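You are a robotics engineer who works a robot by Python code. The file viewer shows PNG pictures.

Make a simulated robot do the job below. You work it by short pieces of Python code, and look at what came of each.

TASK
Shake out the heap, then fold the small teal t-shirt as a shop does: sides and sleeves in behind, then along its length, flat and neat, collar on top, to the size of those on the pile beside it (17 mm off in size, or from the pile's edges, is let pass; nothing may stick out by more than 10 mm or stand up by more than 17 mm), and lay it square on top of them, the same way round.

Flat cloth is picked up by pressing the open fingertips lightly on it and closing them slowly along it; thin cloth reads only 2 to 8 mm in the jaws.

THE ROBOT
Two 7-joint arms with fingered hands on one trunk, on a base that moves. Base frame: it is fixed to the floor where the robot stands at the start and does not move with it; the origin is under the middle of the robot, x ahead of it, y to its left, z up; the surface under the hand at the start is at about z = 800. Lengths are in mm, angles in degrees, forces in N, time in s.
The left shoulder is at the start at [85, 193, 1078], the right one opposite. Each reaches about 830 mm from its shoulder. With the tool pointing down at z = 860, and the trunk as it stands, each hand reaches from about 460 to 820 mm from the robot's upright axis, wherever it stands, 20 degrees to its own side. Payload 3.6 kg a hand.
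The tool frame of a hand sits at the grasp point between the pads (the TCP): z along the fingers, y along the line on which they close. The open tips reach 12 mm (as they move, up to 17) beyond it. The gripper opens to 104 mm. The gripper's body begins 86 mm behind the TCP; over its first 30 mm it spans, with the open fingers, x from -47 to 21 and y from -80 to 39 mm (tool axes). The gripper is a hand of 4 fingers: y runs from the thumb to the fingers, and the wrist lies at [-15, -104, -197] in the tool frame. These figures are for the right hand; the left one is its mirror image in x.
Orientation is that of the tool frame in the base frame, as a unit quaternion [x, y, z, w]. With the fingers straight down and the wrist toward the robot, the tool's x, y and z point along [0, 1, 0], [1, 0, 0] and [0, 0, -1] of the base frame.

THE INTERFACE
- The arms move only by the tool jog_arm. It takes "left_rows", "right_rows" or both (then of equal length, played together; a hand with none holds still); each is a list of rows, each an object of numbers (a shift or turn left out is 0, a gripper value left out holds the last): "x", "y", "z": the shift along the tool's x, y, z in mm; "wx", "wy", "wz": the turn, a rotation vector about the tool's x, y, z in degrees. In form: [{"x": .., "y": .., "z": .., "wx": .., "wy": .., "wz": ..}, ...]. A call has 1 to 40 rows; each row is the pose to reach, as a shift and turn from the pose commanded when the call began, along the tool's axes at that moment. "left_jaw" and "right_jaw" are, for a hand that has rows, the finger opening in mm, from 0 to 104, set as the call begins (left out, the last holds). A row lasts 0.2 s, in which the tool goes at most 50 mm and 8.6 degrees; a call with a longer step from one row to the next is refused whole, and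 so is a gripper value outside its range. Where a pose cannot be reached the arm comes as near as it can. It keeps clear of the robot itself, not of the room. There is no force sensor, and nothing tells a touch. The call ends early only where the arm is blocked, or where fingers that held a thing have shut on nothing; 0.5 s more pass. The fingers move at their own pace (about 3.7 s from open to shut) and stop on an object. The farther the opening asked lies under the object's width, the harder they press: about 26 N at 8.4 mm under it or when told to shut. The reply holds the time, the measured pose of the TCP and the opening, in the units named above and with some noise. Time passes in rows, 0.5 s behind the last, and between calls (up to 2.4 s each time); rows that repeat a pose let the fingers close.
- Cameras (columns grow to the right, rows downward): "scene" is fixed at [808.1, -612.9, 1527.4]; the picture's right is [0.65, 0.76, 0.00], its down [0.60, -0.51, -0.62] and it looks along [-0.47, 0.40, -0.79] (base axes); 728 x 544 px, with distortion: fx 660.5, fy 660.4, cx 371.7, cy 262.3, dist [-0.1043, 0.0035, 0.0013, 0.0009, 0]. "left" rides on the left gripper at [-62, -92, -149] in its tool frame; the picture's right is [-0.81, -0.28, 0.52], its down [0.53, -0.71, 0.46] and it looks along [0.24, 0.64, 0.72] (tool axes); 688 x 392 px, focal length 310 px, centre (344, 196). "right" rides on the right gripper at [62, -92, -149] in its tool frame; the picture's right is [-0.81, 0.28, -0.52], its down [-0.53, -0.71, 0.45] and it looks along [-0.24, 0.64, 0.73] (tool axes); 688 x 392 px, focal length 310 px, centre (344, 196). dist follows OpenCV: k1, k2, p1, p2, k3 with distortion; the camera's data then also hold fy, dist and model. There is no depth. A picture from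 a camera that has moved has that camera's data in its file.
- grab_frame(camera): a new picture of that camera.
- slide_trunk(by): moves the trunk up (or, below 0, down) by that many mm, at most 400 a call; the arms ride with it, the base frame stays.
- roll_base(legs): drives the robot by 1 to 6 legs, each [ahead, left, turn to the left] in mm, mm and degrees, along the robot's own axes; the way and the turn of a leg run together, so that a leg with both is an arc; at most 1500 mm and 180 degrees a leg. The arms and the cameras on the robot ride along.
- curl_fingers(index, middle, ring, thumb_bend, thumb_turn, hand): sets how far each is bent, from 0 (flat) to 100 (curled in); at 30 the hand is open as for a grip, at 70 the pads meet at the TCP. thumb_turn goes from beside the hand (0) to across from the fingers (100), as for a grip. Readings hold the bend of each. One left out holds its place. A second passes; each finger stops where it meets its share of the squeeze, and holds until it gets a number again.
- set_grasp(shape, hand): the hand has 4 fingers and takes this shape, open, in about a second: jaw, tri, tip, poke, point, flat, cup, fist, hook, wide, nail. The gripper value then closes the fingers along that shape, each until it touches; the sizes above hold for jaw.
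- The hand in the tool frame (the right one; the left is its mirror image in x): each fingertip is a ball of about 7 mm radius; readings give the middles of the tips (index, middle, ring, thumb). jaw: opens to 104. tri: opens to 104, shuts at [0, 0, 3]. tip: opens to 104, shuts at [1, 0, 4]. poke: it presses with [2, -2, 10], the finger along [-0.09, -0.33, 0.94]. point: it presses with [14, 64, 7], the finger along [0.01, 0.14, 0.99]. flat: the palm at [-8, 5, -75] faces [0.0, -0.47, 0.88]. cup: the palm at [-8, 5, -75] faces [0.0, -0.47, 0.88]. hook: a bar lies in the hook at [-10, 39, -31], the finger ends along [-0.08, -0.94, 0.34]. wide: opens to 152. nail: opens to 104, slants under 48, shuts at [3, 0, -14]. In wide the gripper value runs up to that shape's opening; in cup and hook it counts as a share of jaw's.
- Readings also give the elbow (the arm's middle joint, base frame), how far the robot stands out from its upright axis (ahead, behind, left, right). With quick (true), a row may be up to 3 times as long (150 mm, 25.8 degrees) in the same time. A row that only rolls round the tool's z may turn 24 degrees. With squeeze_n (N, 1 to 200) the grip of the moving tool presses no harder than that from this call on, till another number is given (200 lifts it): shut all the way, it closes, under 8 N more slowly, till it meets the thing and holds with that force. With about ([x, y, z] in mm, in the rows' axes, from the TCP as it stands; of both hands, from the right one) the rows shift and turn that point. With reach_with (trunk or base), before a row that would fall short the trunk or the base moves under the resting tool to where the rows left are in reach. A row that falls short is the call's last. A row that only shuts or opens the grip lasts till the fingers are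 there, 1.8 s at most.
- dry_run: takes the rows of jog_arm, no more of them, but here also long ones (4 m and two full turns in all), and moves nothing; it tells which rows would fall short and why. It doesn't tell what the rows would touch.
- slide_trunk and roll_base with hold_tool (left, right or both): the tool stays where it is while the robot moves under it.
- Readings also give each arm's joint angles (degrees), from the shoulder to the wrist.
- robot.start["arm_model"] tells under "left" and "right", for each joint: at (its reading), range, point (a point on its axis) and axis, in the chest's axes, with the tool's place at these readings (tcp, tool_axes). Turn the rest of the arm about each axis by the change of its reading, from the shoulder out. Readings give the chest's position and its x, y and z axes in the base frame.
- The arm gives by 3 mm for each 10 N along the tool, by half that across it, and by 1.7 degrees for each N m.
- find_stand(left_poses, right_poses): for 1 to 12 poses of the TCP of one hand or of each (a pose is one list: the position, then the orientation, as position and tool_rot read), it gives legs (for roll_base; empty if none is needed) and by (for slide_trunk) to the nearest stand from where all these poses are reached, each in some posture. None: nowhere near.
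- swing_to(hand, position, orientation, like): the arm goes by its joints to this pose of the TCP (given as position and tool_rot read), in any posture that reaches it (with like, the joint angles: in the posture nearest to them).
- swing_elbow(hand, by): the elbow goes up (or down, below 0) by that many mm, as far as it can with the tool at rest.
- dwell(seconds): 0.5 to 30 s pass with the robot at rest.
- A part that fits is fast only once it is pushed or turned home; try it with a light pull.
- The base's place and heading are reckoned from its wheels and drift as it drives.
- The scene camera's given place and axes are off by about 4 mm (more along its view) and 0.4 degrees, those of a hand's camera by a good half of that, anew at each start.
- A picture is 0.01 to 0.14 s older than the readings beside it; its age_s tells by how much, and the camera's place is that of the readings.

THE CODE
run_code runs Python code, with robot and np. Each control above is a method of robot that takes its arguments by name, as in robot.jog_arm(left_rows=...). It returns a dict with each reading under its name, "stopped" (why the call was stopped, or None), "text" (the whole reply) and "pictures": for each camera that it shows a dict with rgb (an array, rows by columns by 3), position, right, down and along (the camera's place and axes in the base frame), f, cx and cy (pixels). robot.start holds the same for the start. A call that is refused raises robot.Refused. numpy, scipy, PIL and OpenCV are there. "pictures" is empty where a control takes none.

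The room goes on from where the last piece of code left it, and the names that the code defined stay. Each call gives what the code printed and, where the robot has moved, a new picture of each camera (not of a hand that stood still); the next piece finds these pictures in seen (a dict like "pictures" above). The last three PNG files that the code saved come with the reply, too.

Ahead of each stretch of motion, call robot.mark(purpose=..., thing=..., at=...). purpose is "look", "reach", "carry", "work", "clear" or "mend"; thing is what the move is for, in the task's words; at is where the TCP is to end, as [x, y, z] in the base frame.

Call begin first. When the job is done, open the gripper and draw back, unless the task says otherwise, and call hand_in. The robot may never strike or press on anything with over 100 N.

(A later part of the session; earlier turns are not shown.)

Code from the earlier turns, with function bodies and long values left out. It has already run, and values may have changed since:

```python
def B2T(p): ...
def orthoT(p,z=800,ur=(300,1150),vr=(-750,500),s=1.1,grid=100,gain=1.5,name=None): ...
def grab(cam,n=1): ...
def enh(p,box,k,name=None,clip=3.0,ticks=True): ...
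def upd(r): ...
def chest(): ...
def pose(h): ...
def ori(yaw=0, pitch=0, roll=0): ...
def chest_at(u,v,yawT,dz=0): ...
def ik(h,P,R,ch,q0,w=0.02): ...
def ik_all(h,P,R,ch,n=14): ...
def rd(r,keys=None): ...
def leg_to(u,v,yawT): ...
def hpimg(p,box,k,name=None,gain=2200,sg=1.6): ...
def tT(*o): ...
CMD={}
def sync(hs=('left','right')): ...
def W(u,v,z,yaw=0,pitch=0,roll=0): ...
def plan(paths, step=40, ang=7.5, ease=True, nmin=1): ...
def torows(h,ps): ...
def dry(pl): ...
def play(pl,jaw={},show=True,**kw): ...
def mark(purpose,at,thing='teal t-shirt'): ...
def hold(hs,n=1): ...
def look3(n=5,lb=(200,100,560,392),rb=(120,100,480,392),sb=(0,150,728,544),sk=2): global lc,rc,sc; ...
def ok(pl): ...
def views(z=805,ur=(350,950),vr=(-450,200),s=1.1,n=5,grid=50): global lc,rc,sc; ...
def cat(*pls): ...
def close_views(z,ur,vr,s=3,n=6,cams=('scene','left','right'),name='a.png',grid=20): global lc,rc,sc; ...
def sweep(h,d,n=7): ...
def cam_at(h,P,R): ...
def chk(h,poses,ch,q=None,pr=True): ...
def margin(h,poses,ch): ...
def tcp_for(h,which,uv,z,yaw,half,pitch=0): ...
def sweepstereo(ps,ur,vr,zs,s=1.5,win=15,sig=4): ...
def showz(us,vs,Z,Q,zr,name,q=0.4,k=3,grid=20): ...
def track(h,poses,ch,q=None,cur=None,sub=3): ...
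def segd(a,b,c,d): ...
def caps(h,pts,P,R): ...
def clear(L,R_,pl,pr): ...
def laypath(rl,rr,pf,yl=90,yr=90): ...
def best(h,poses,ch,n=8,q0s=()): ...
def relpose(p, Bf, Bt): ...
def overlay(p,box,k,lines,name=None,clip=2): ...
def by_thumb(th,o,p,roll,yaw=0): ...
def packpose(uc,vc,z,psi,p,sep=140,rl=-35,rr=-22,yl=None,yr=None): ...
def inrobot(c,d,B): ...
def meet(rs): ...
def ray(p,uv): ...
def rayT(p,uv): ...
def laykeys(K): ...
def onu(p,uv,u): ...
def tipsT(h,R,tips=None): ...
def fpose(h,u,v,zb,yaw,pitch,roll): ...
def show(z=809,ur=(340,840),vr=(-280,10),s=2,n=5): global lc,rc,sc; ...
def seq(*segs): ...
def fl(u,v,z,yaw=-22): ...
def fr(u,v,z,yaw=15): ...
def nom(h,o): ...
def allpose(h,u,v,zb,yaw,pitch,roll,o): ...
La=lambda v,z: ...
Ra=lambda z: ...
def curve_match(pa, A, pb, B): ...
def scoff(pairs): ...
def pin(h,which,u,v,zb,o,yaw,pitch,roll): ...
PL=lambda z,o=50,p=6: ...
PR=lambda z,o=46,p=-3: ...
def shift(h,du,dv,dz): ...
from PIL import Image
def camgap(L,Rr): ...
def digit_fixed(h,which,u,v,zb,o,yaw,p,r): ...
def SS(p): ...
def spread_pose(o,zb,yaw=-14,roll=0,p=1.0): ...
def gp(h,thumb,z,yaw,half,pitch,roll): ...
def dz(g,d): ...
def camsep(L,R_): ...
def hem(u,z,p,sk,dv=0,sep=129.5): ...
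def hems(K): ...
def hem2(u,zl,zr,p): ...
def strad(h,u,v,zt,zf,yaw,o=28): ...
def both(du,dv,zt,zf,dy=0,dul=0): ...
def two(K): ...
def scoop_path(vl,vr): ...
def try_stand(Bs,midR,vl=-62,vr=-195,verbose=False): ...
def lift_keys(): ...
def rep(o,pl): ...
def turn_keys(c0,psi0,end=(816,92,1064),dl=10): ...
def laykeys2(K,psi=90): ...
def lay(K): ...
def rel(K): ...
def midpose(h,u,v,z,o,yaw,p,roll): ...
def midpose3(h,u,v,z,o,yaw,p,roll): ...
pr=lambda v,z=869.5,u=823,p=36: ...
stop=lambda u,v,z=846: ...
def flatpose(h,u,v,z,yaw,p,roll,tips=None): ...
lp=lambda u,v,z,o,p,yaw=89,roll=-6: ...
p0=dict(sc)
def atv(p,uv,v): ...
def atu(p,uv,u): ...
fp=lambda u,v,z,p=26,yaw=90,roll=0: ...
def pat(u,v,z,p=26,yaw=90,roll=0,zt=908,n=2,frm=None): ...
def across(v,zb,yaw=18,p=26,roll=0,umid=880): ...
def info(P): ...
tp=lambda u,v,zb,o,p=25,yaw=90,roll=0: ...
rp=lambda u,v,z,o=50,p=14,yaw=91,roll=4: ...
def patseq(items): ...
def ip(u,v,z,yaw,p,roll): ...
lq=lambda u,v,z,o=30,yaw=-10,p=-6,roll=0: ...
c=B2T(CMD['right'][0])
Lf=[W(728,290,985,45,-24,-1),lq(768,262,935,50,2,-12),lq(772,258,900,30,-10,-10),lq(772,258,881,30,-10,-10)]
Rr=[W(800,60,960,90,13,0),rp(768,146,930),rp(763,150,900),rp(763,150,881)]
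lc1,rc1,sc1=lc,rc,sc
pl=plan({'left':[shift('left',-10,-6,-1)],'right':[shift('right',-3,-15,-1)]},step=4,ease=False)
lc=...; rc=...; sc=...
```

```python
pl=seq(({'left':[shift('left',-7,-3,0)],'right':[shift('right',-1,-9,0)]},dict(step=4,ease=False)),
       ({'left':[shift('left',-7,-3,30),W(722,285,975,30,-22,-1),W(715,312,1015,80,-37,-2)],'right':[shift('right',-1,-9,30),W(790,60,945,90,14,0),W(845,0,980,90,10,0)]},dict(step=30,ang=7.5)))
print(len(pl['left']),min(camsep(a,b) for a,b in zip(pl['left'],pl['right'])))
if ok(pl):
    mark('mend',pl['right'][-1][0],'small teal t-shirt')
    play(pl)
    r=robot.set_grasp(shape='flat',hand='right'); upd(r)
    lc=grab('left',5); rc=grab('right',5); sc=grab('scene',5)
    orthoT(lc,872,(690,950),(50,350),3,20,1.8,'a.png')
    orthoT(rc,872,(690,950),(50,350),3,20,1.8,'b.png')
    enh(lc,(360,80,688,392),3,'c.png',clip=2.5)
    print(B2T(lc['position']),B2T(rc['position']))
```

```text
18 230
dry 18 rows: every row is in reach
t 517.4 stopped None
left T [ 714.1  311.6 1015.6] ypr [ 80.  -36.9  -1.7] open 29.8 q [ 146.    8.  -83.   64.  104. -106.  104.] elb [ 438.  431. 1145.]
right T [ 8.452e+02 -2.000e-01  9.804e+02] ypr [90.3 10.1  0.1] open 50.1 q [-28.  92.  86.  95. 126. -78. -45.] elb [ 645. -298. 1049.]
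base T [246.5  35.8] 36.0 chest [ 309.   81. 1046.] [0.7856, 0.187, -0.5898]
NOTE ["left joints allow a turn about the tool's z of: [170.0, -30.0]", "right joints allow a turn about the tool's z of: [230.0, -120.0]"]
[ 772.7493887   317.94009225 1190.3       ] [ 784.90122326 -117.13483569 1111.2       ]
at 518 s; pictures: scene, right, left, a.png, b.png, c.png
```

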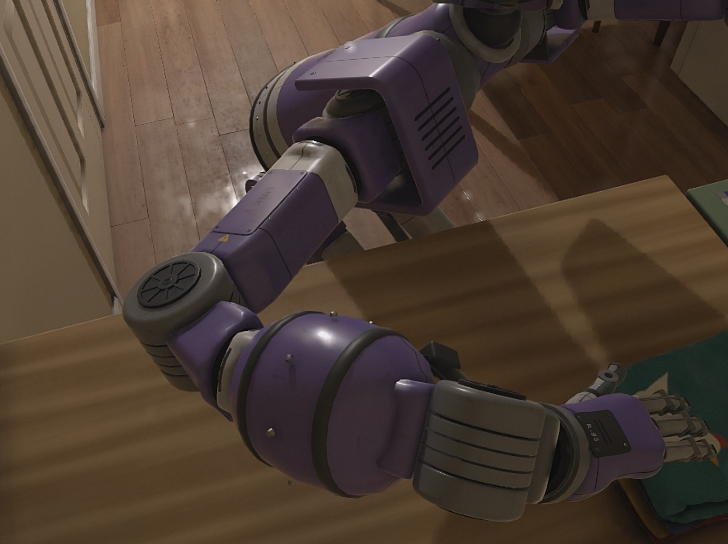

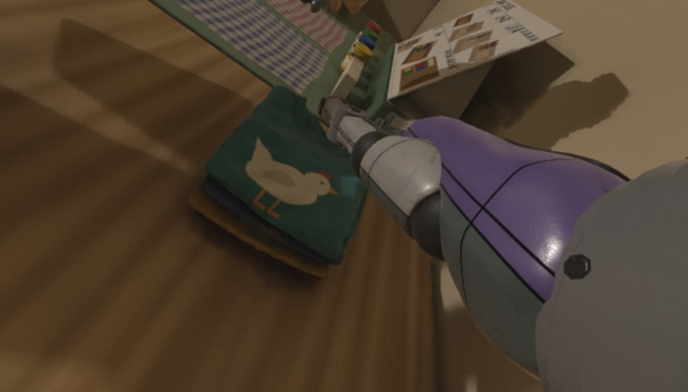

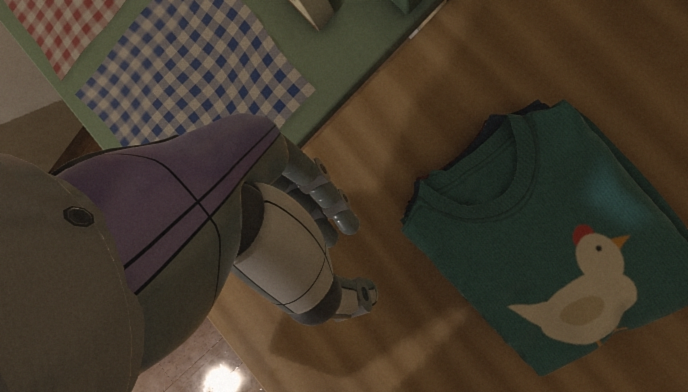

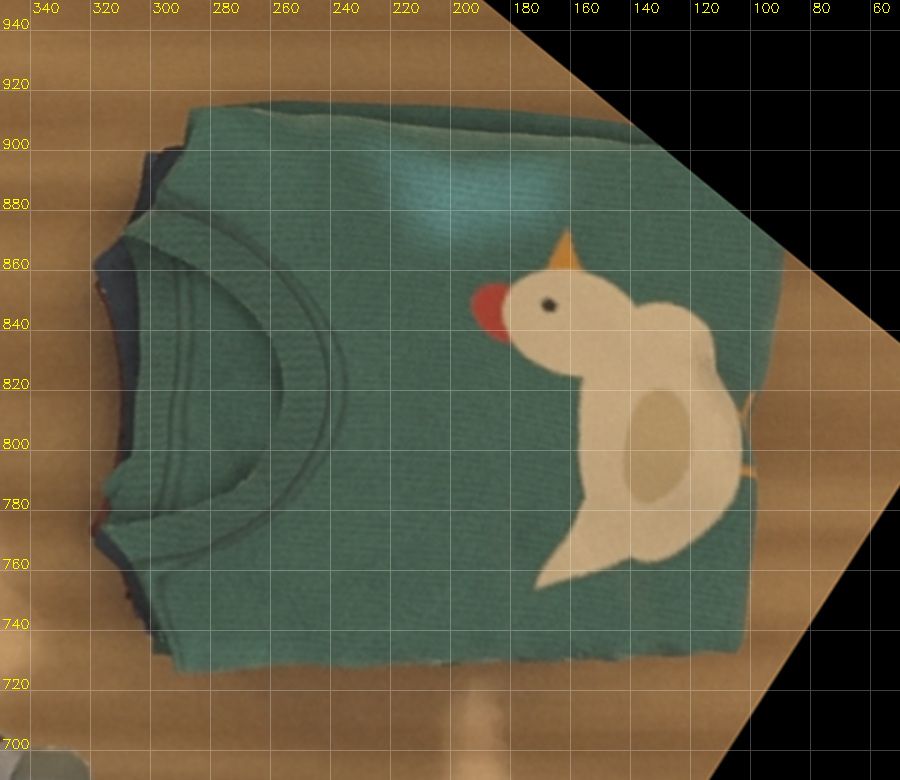

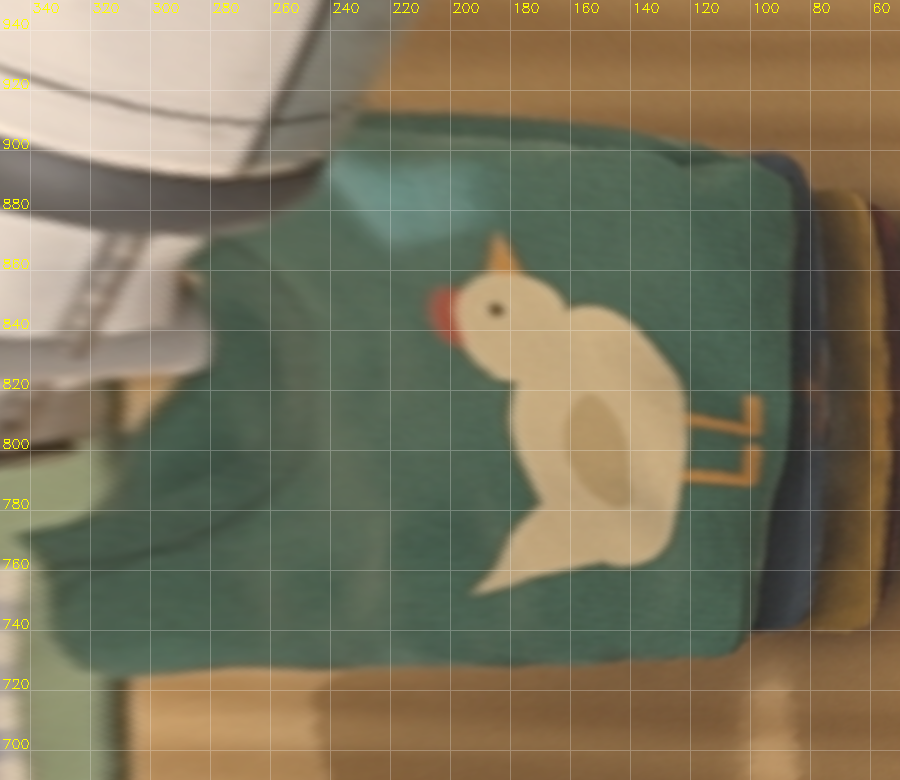

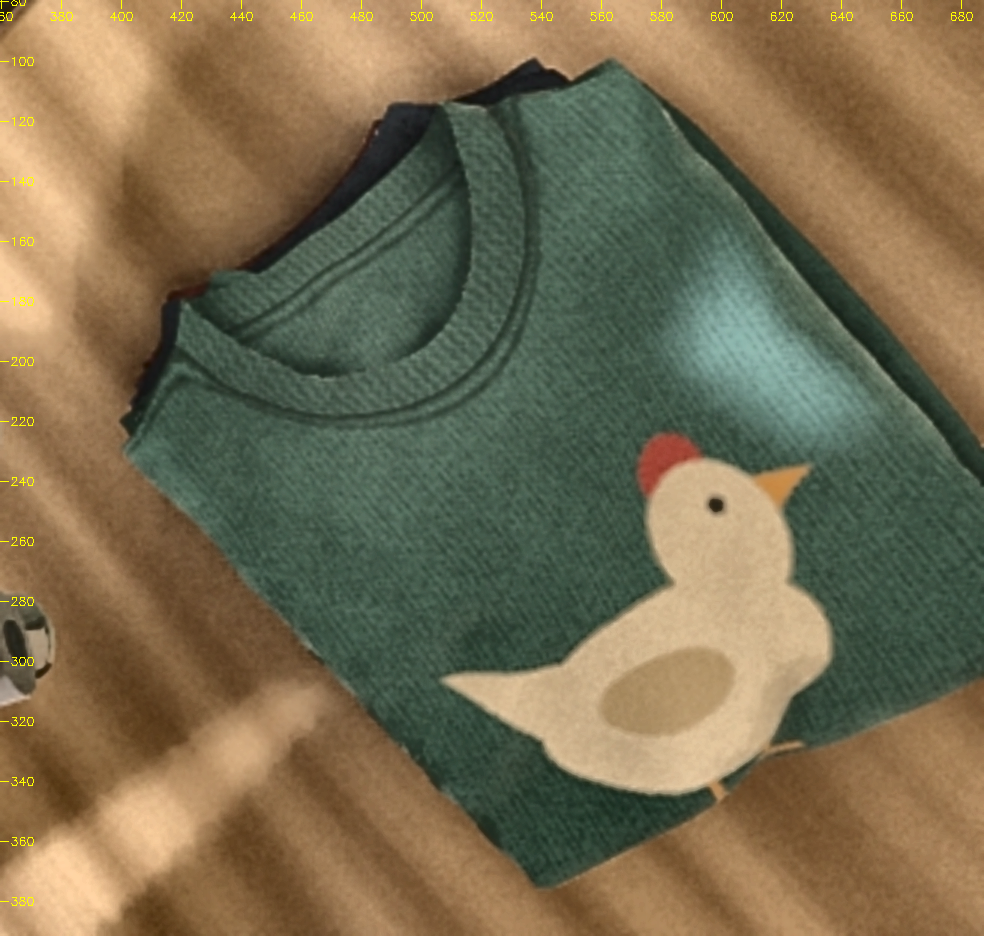

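```python
lcH,rcH=lc,rc
pl=seq(({'right':[fp(800,230,965,20),fp(768,294,912,25),fp(767,296,890,25)]},dict(step=45)),({'right':[fp(767,296,874,25)]},dict(step=6,ease=False)))
pl={'right':pl['right']+[pl['right'][-1]]*3}
keep=dict(CMD); CMD['right']=pl['right'][-1]
p2=plan({'right':[fp(767,295,902,25),fp(800,200,965,20),W(845,-10,982,90,10,0)]},step=45); CMD.update(keep)
pl={'right':pl['right']+p2['right']}
print(len(pl['right']),min(camsep(CMD['left'],q) for q in pl['right']),min(camgap(CMD['left'],q)[1] for q in pl['right']))
print((tipsT('left',pose('left')[1])+B2T(pose('left')[0])).round(0))
if ok(pl):
    mark('work',fp(767,296,874,25)[0],'small teal t-shirt')
    play(pl)
    lc=grab('left',5); rc=grab('right',5); sc=grab('scene',5)
    orthoT(lc,872,(690,950),(50,350),3,20,1.8,'a.png')
    orthoT(rc,872,(690,950),(50,350),3,20,1.8,'b.png')
    enh(lc,(360,80,688,392),3,'c.png',clip=2.5)
    print(B2T(lc['position']),B2T(rc['position']))
```

```text
23 349 209
[[ 723.  326.  998.]
 [ 707.  329.  999.]
 [ 690.  333. 1001.]
 [ 711.  292. 1027.]]
dry 23 rows: every row is in reach
t 523.6 stopped None
left T [ 714.1  311.8 1015.4] ypr [ 80.1 -37.   -1.5] open 29.8 q [ 146.    8.  -83.   64.  104. -106.  104.] elb [ 438.  431. 1145.]
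right T [845.2 -10.  982.1] ypr [90.1 10.2  0.3] open 0.0 q [-19.  91.  78.  94. 127. -79. -45.] elb [ 642. -300. 1048.]
base T [246.5  35.8] 36.0 chest [ 309.   81. 1046.] [0.7856, 0.187, -0.5898]
NOTE ["right joints allow a turn about the tool's z of: [230.0, -120.0]"]
[ 772.7493887   317.94009225 1190.3       ] [ 785.24591428 -127.15936501 1113.1       ]
at 524 s; pictures: scene, right, a.png, b.png, c.png
```

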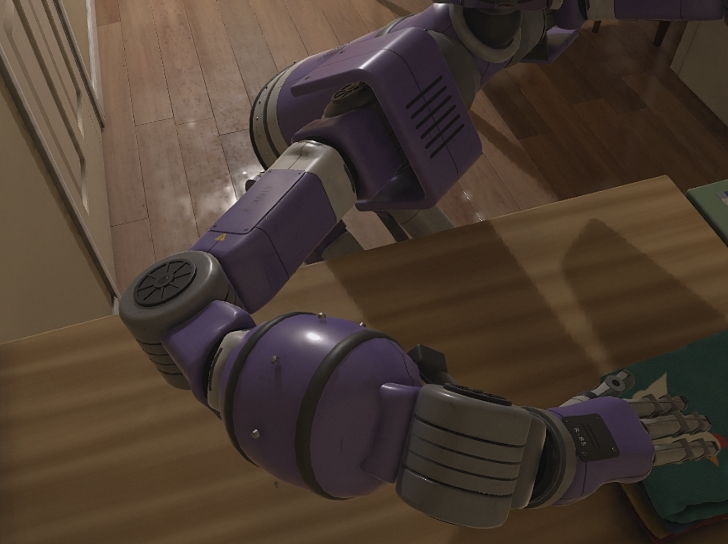

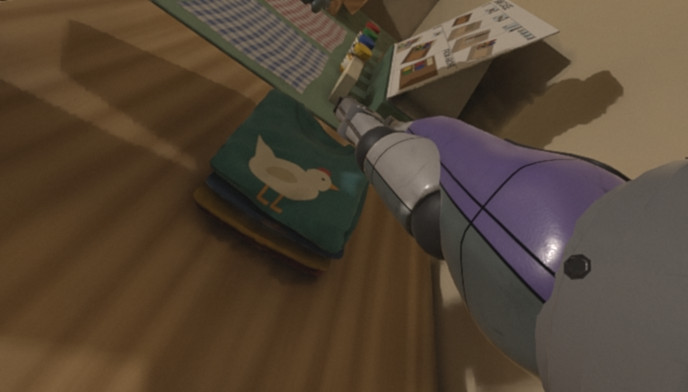

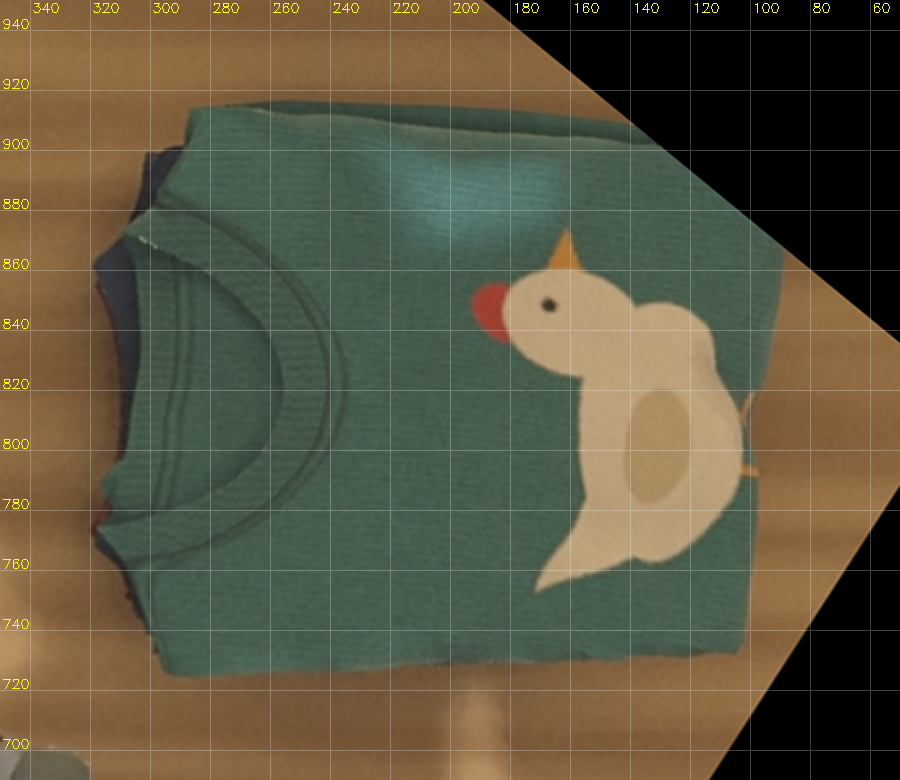

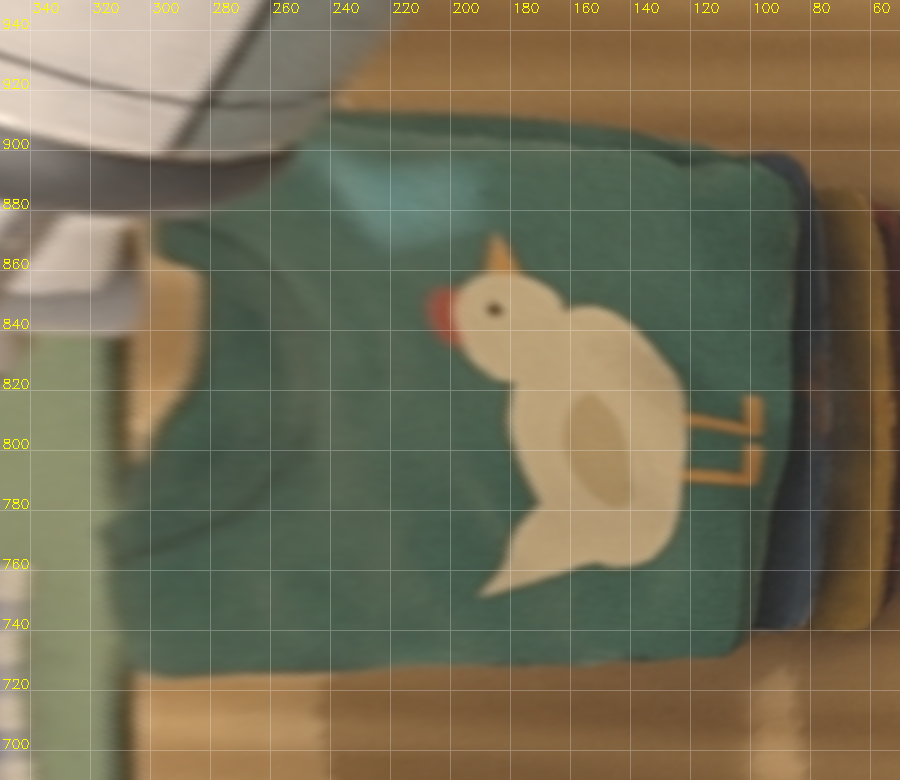

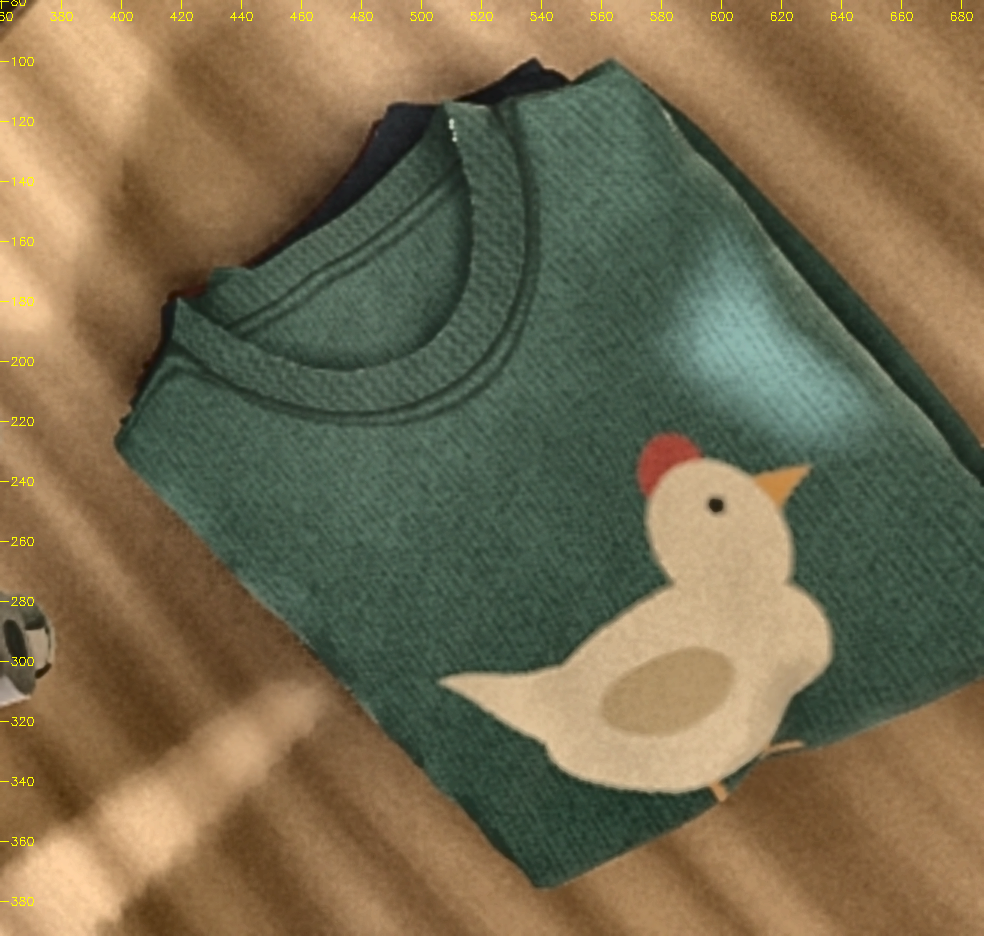

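```python
pl=plan({'left':[W(680,318,1030,80,-35,-2)],'right':[W(800,-70,1000,88,10,0)]},step=7)
if ok(pl):
    mark('clear',pl['right'][-1][0],'small teal t-shirt')
    r=robot.set_grasp(shape='jaw',hand='right'); upd(r)
    play(pl,{'left':104,'right':104})
    lc=grab('left',5); rc=grab('right',5); sc=grab('scene',5)
    a=enh(sc,(560,300,728,544),3.3,clip=2.0); b=enh(p0,(560,300,728,544),3.3,clip=2.0)
    Image.fromarray(np.hstack([a,b])).save('a.png')
    orthoT(lc,872,(690,950),(50,350),3,20,1.8,'b.png')
    enh(rc,(120,0,560,330),2.4,'c.png',clip=2.0)
```

```text
dry 13 rows: every row is in reach
t 527.4 stopped None
left T [ 679.3  317.5 1030.8] ypr [ 79.8 -35.3  -2. ] open 101.4 q [ 148.   14.  -82.   74.  105. -107.  109.] elb [ 412.  455. 1153.]
right T [ 800.6  -70.3 1000. ] ypr [88.   9.9  0.2] open 97.6 q [-13.  80.  83. 101. 124. -90. -40.] elb [ 604. -329. 1015.]
base T [246.5  35.8] 36.0 chest [ 309.   81. 1046.] [0.7856, 0.187, -0.5897]
NOTE ["left joints allow a turn about the tool's z of: [180.0, -40.0]", "right joints allow a turn about the tool's z of: [110.0, -60.0]"]
at 528 s; pictures: scene, right, left, a.png, b.png, c.png
```

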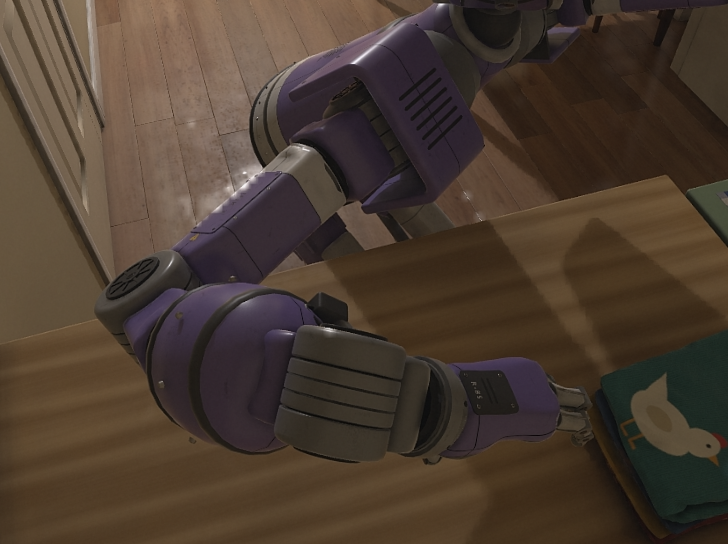

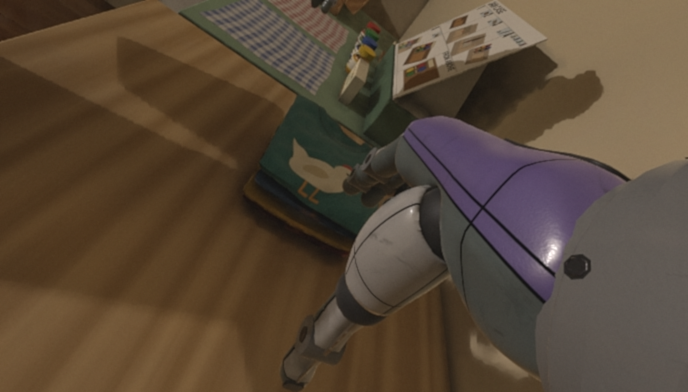

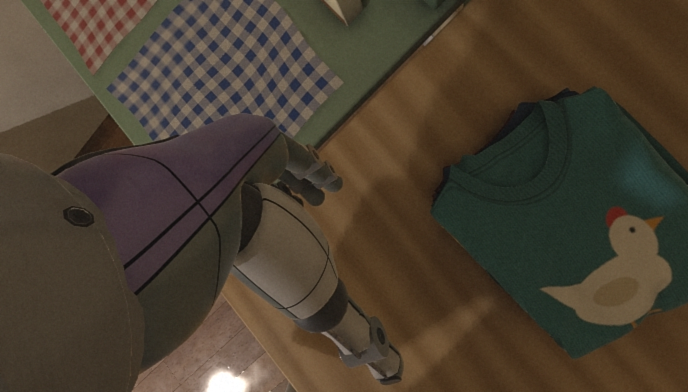

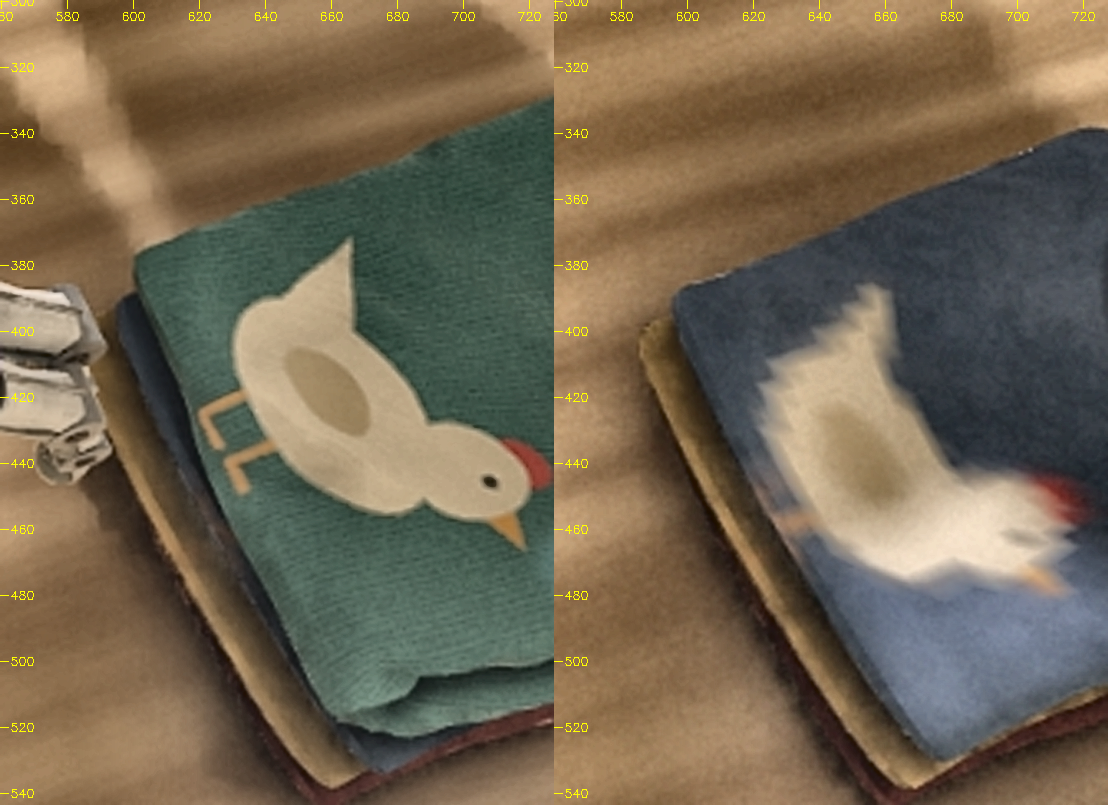

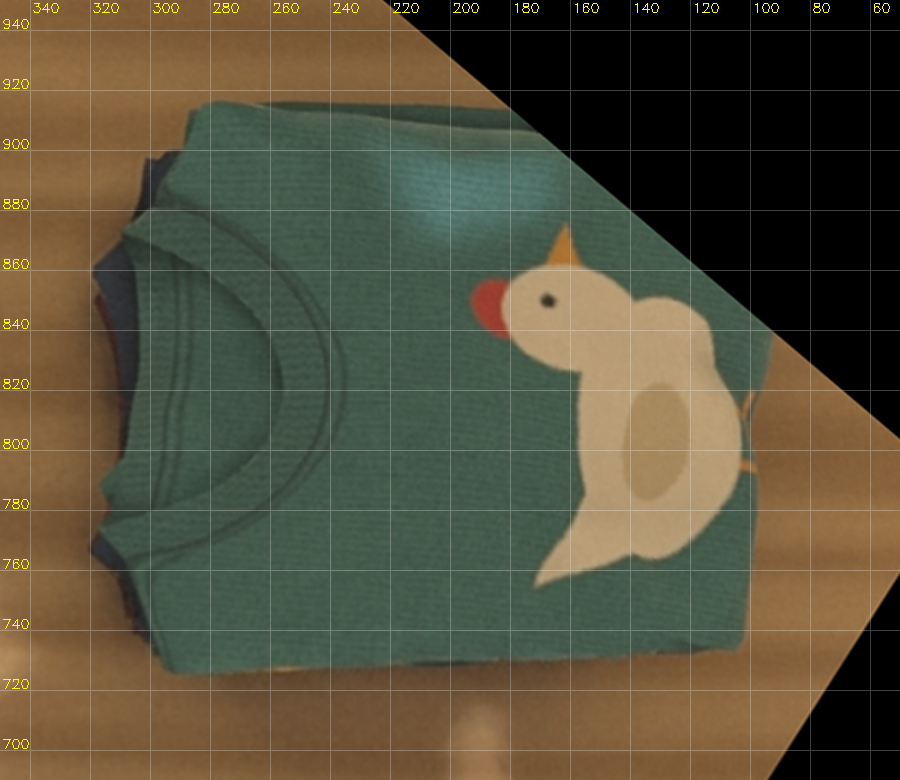

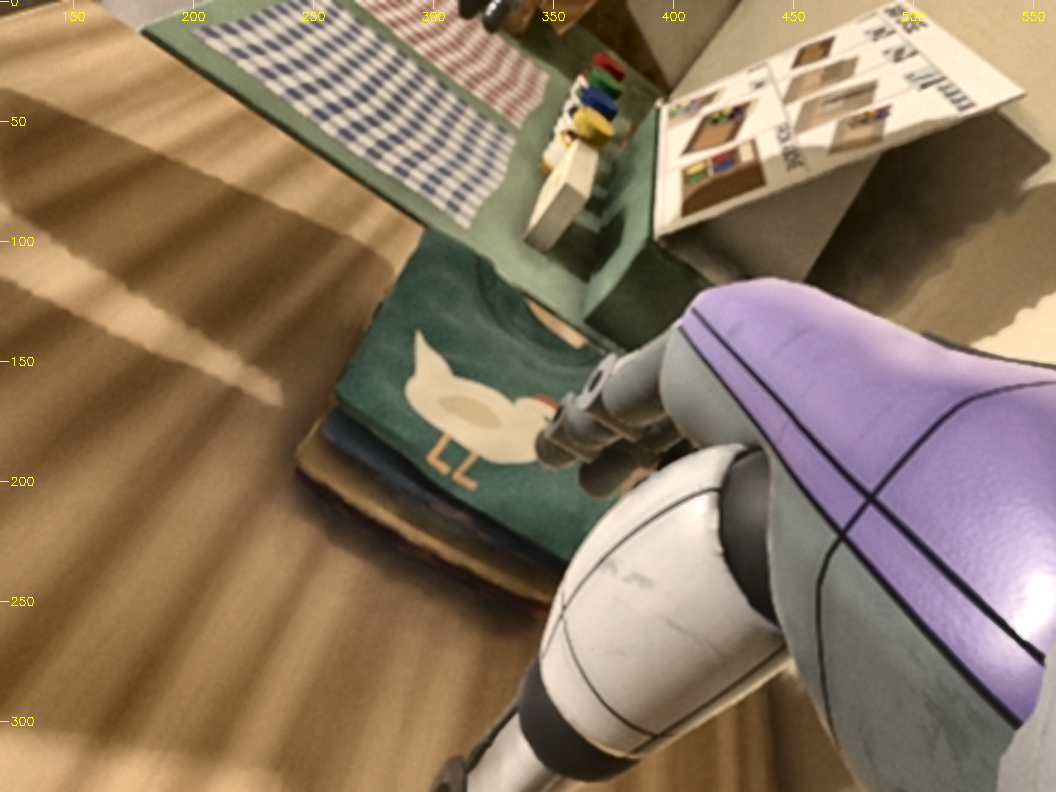

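Request:
hand_in()

```text
Handed in.
```

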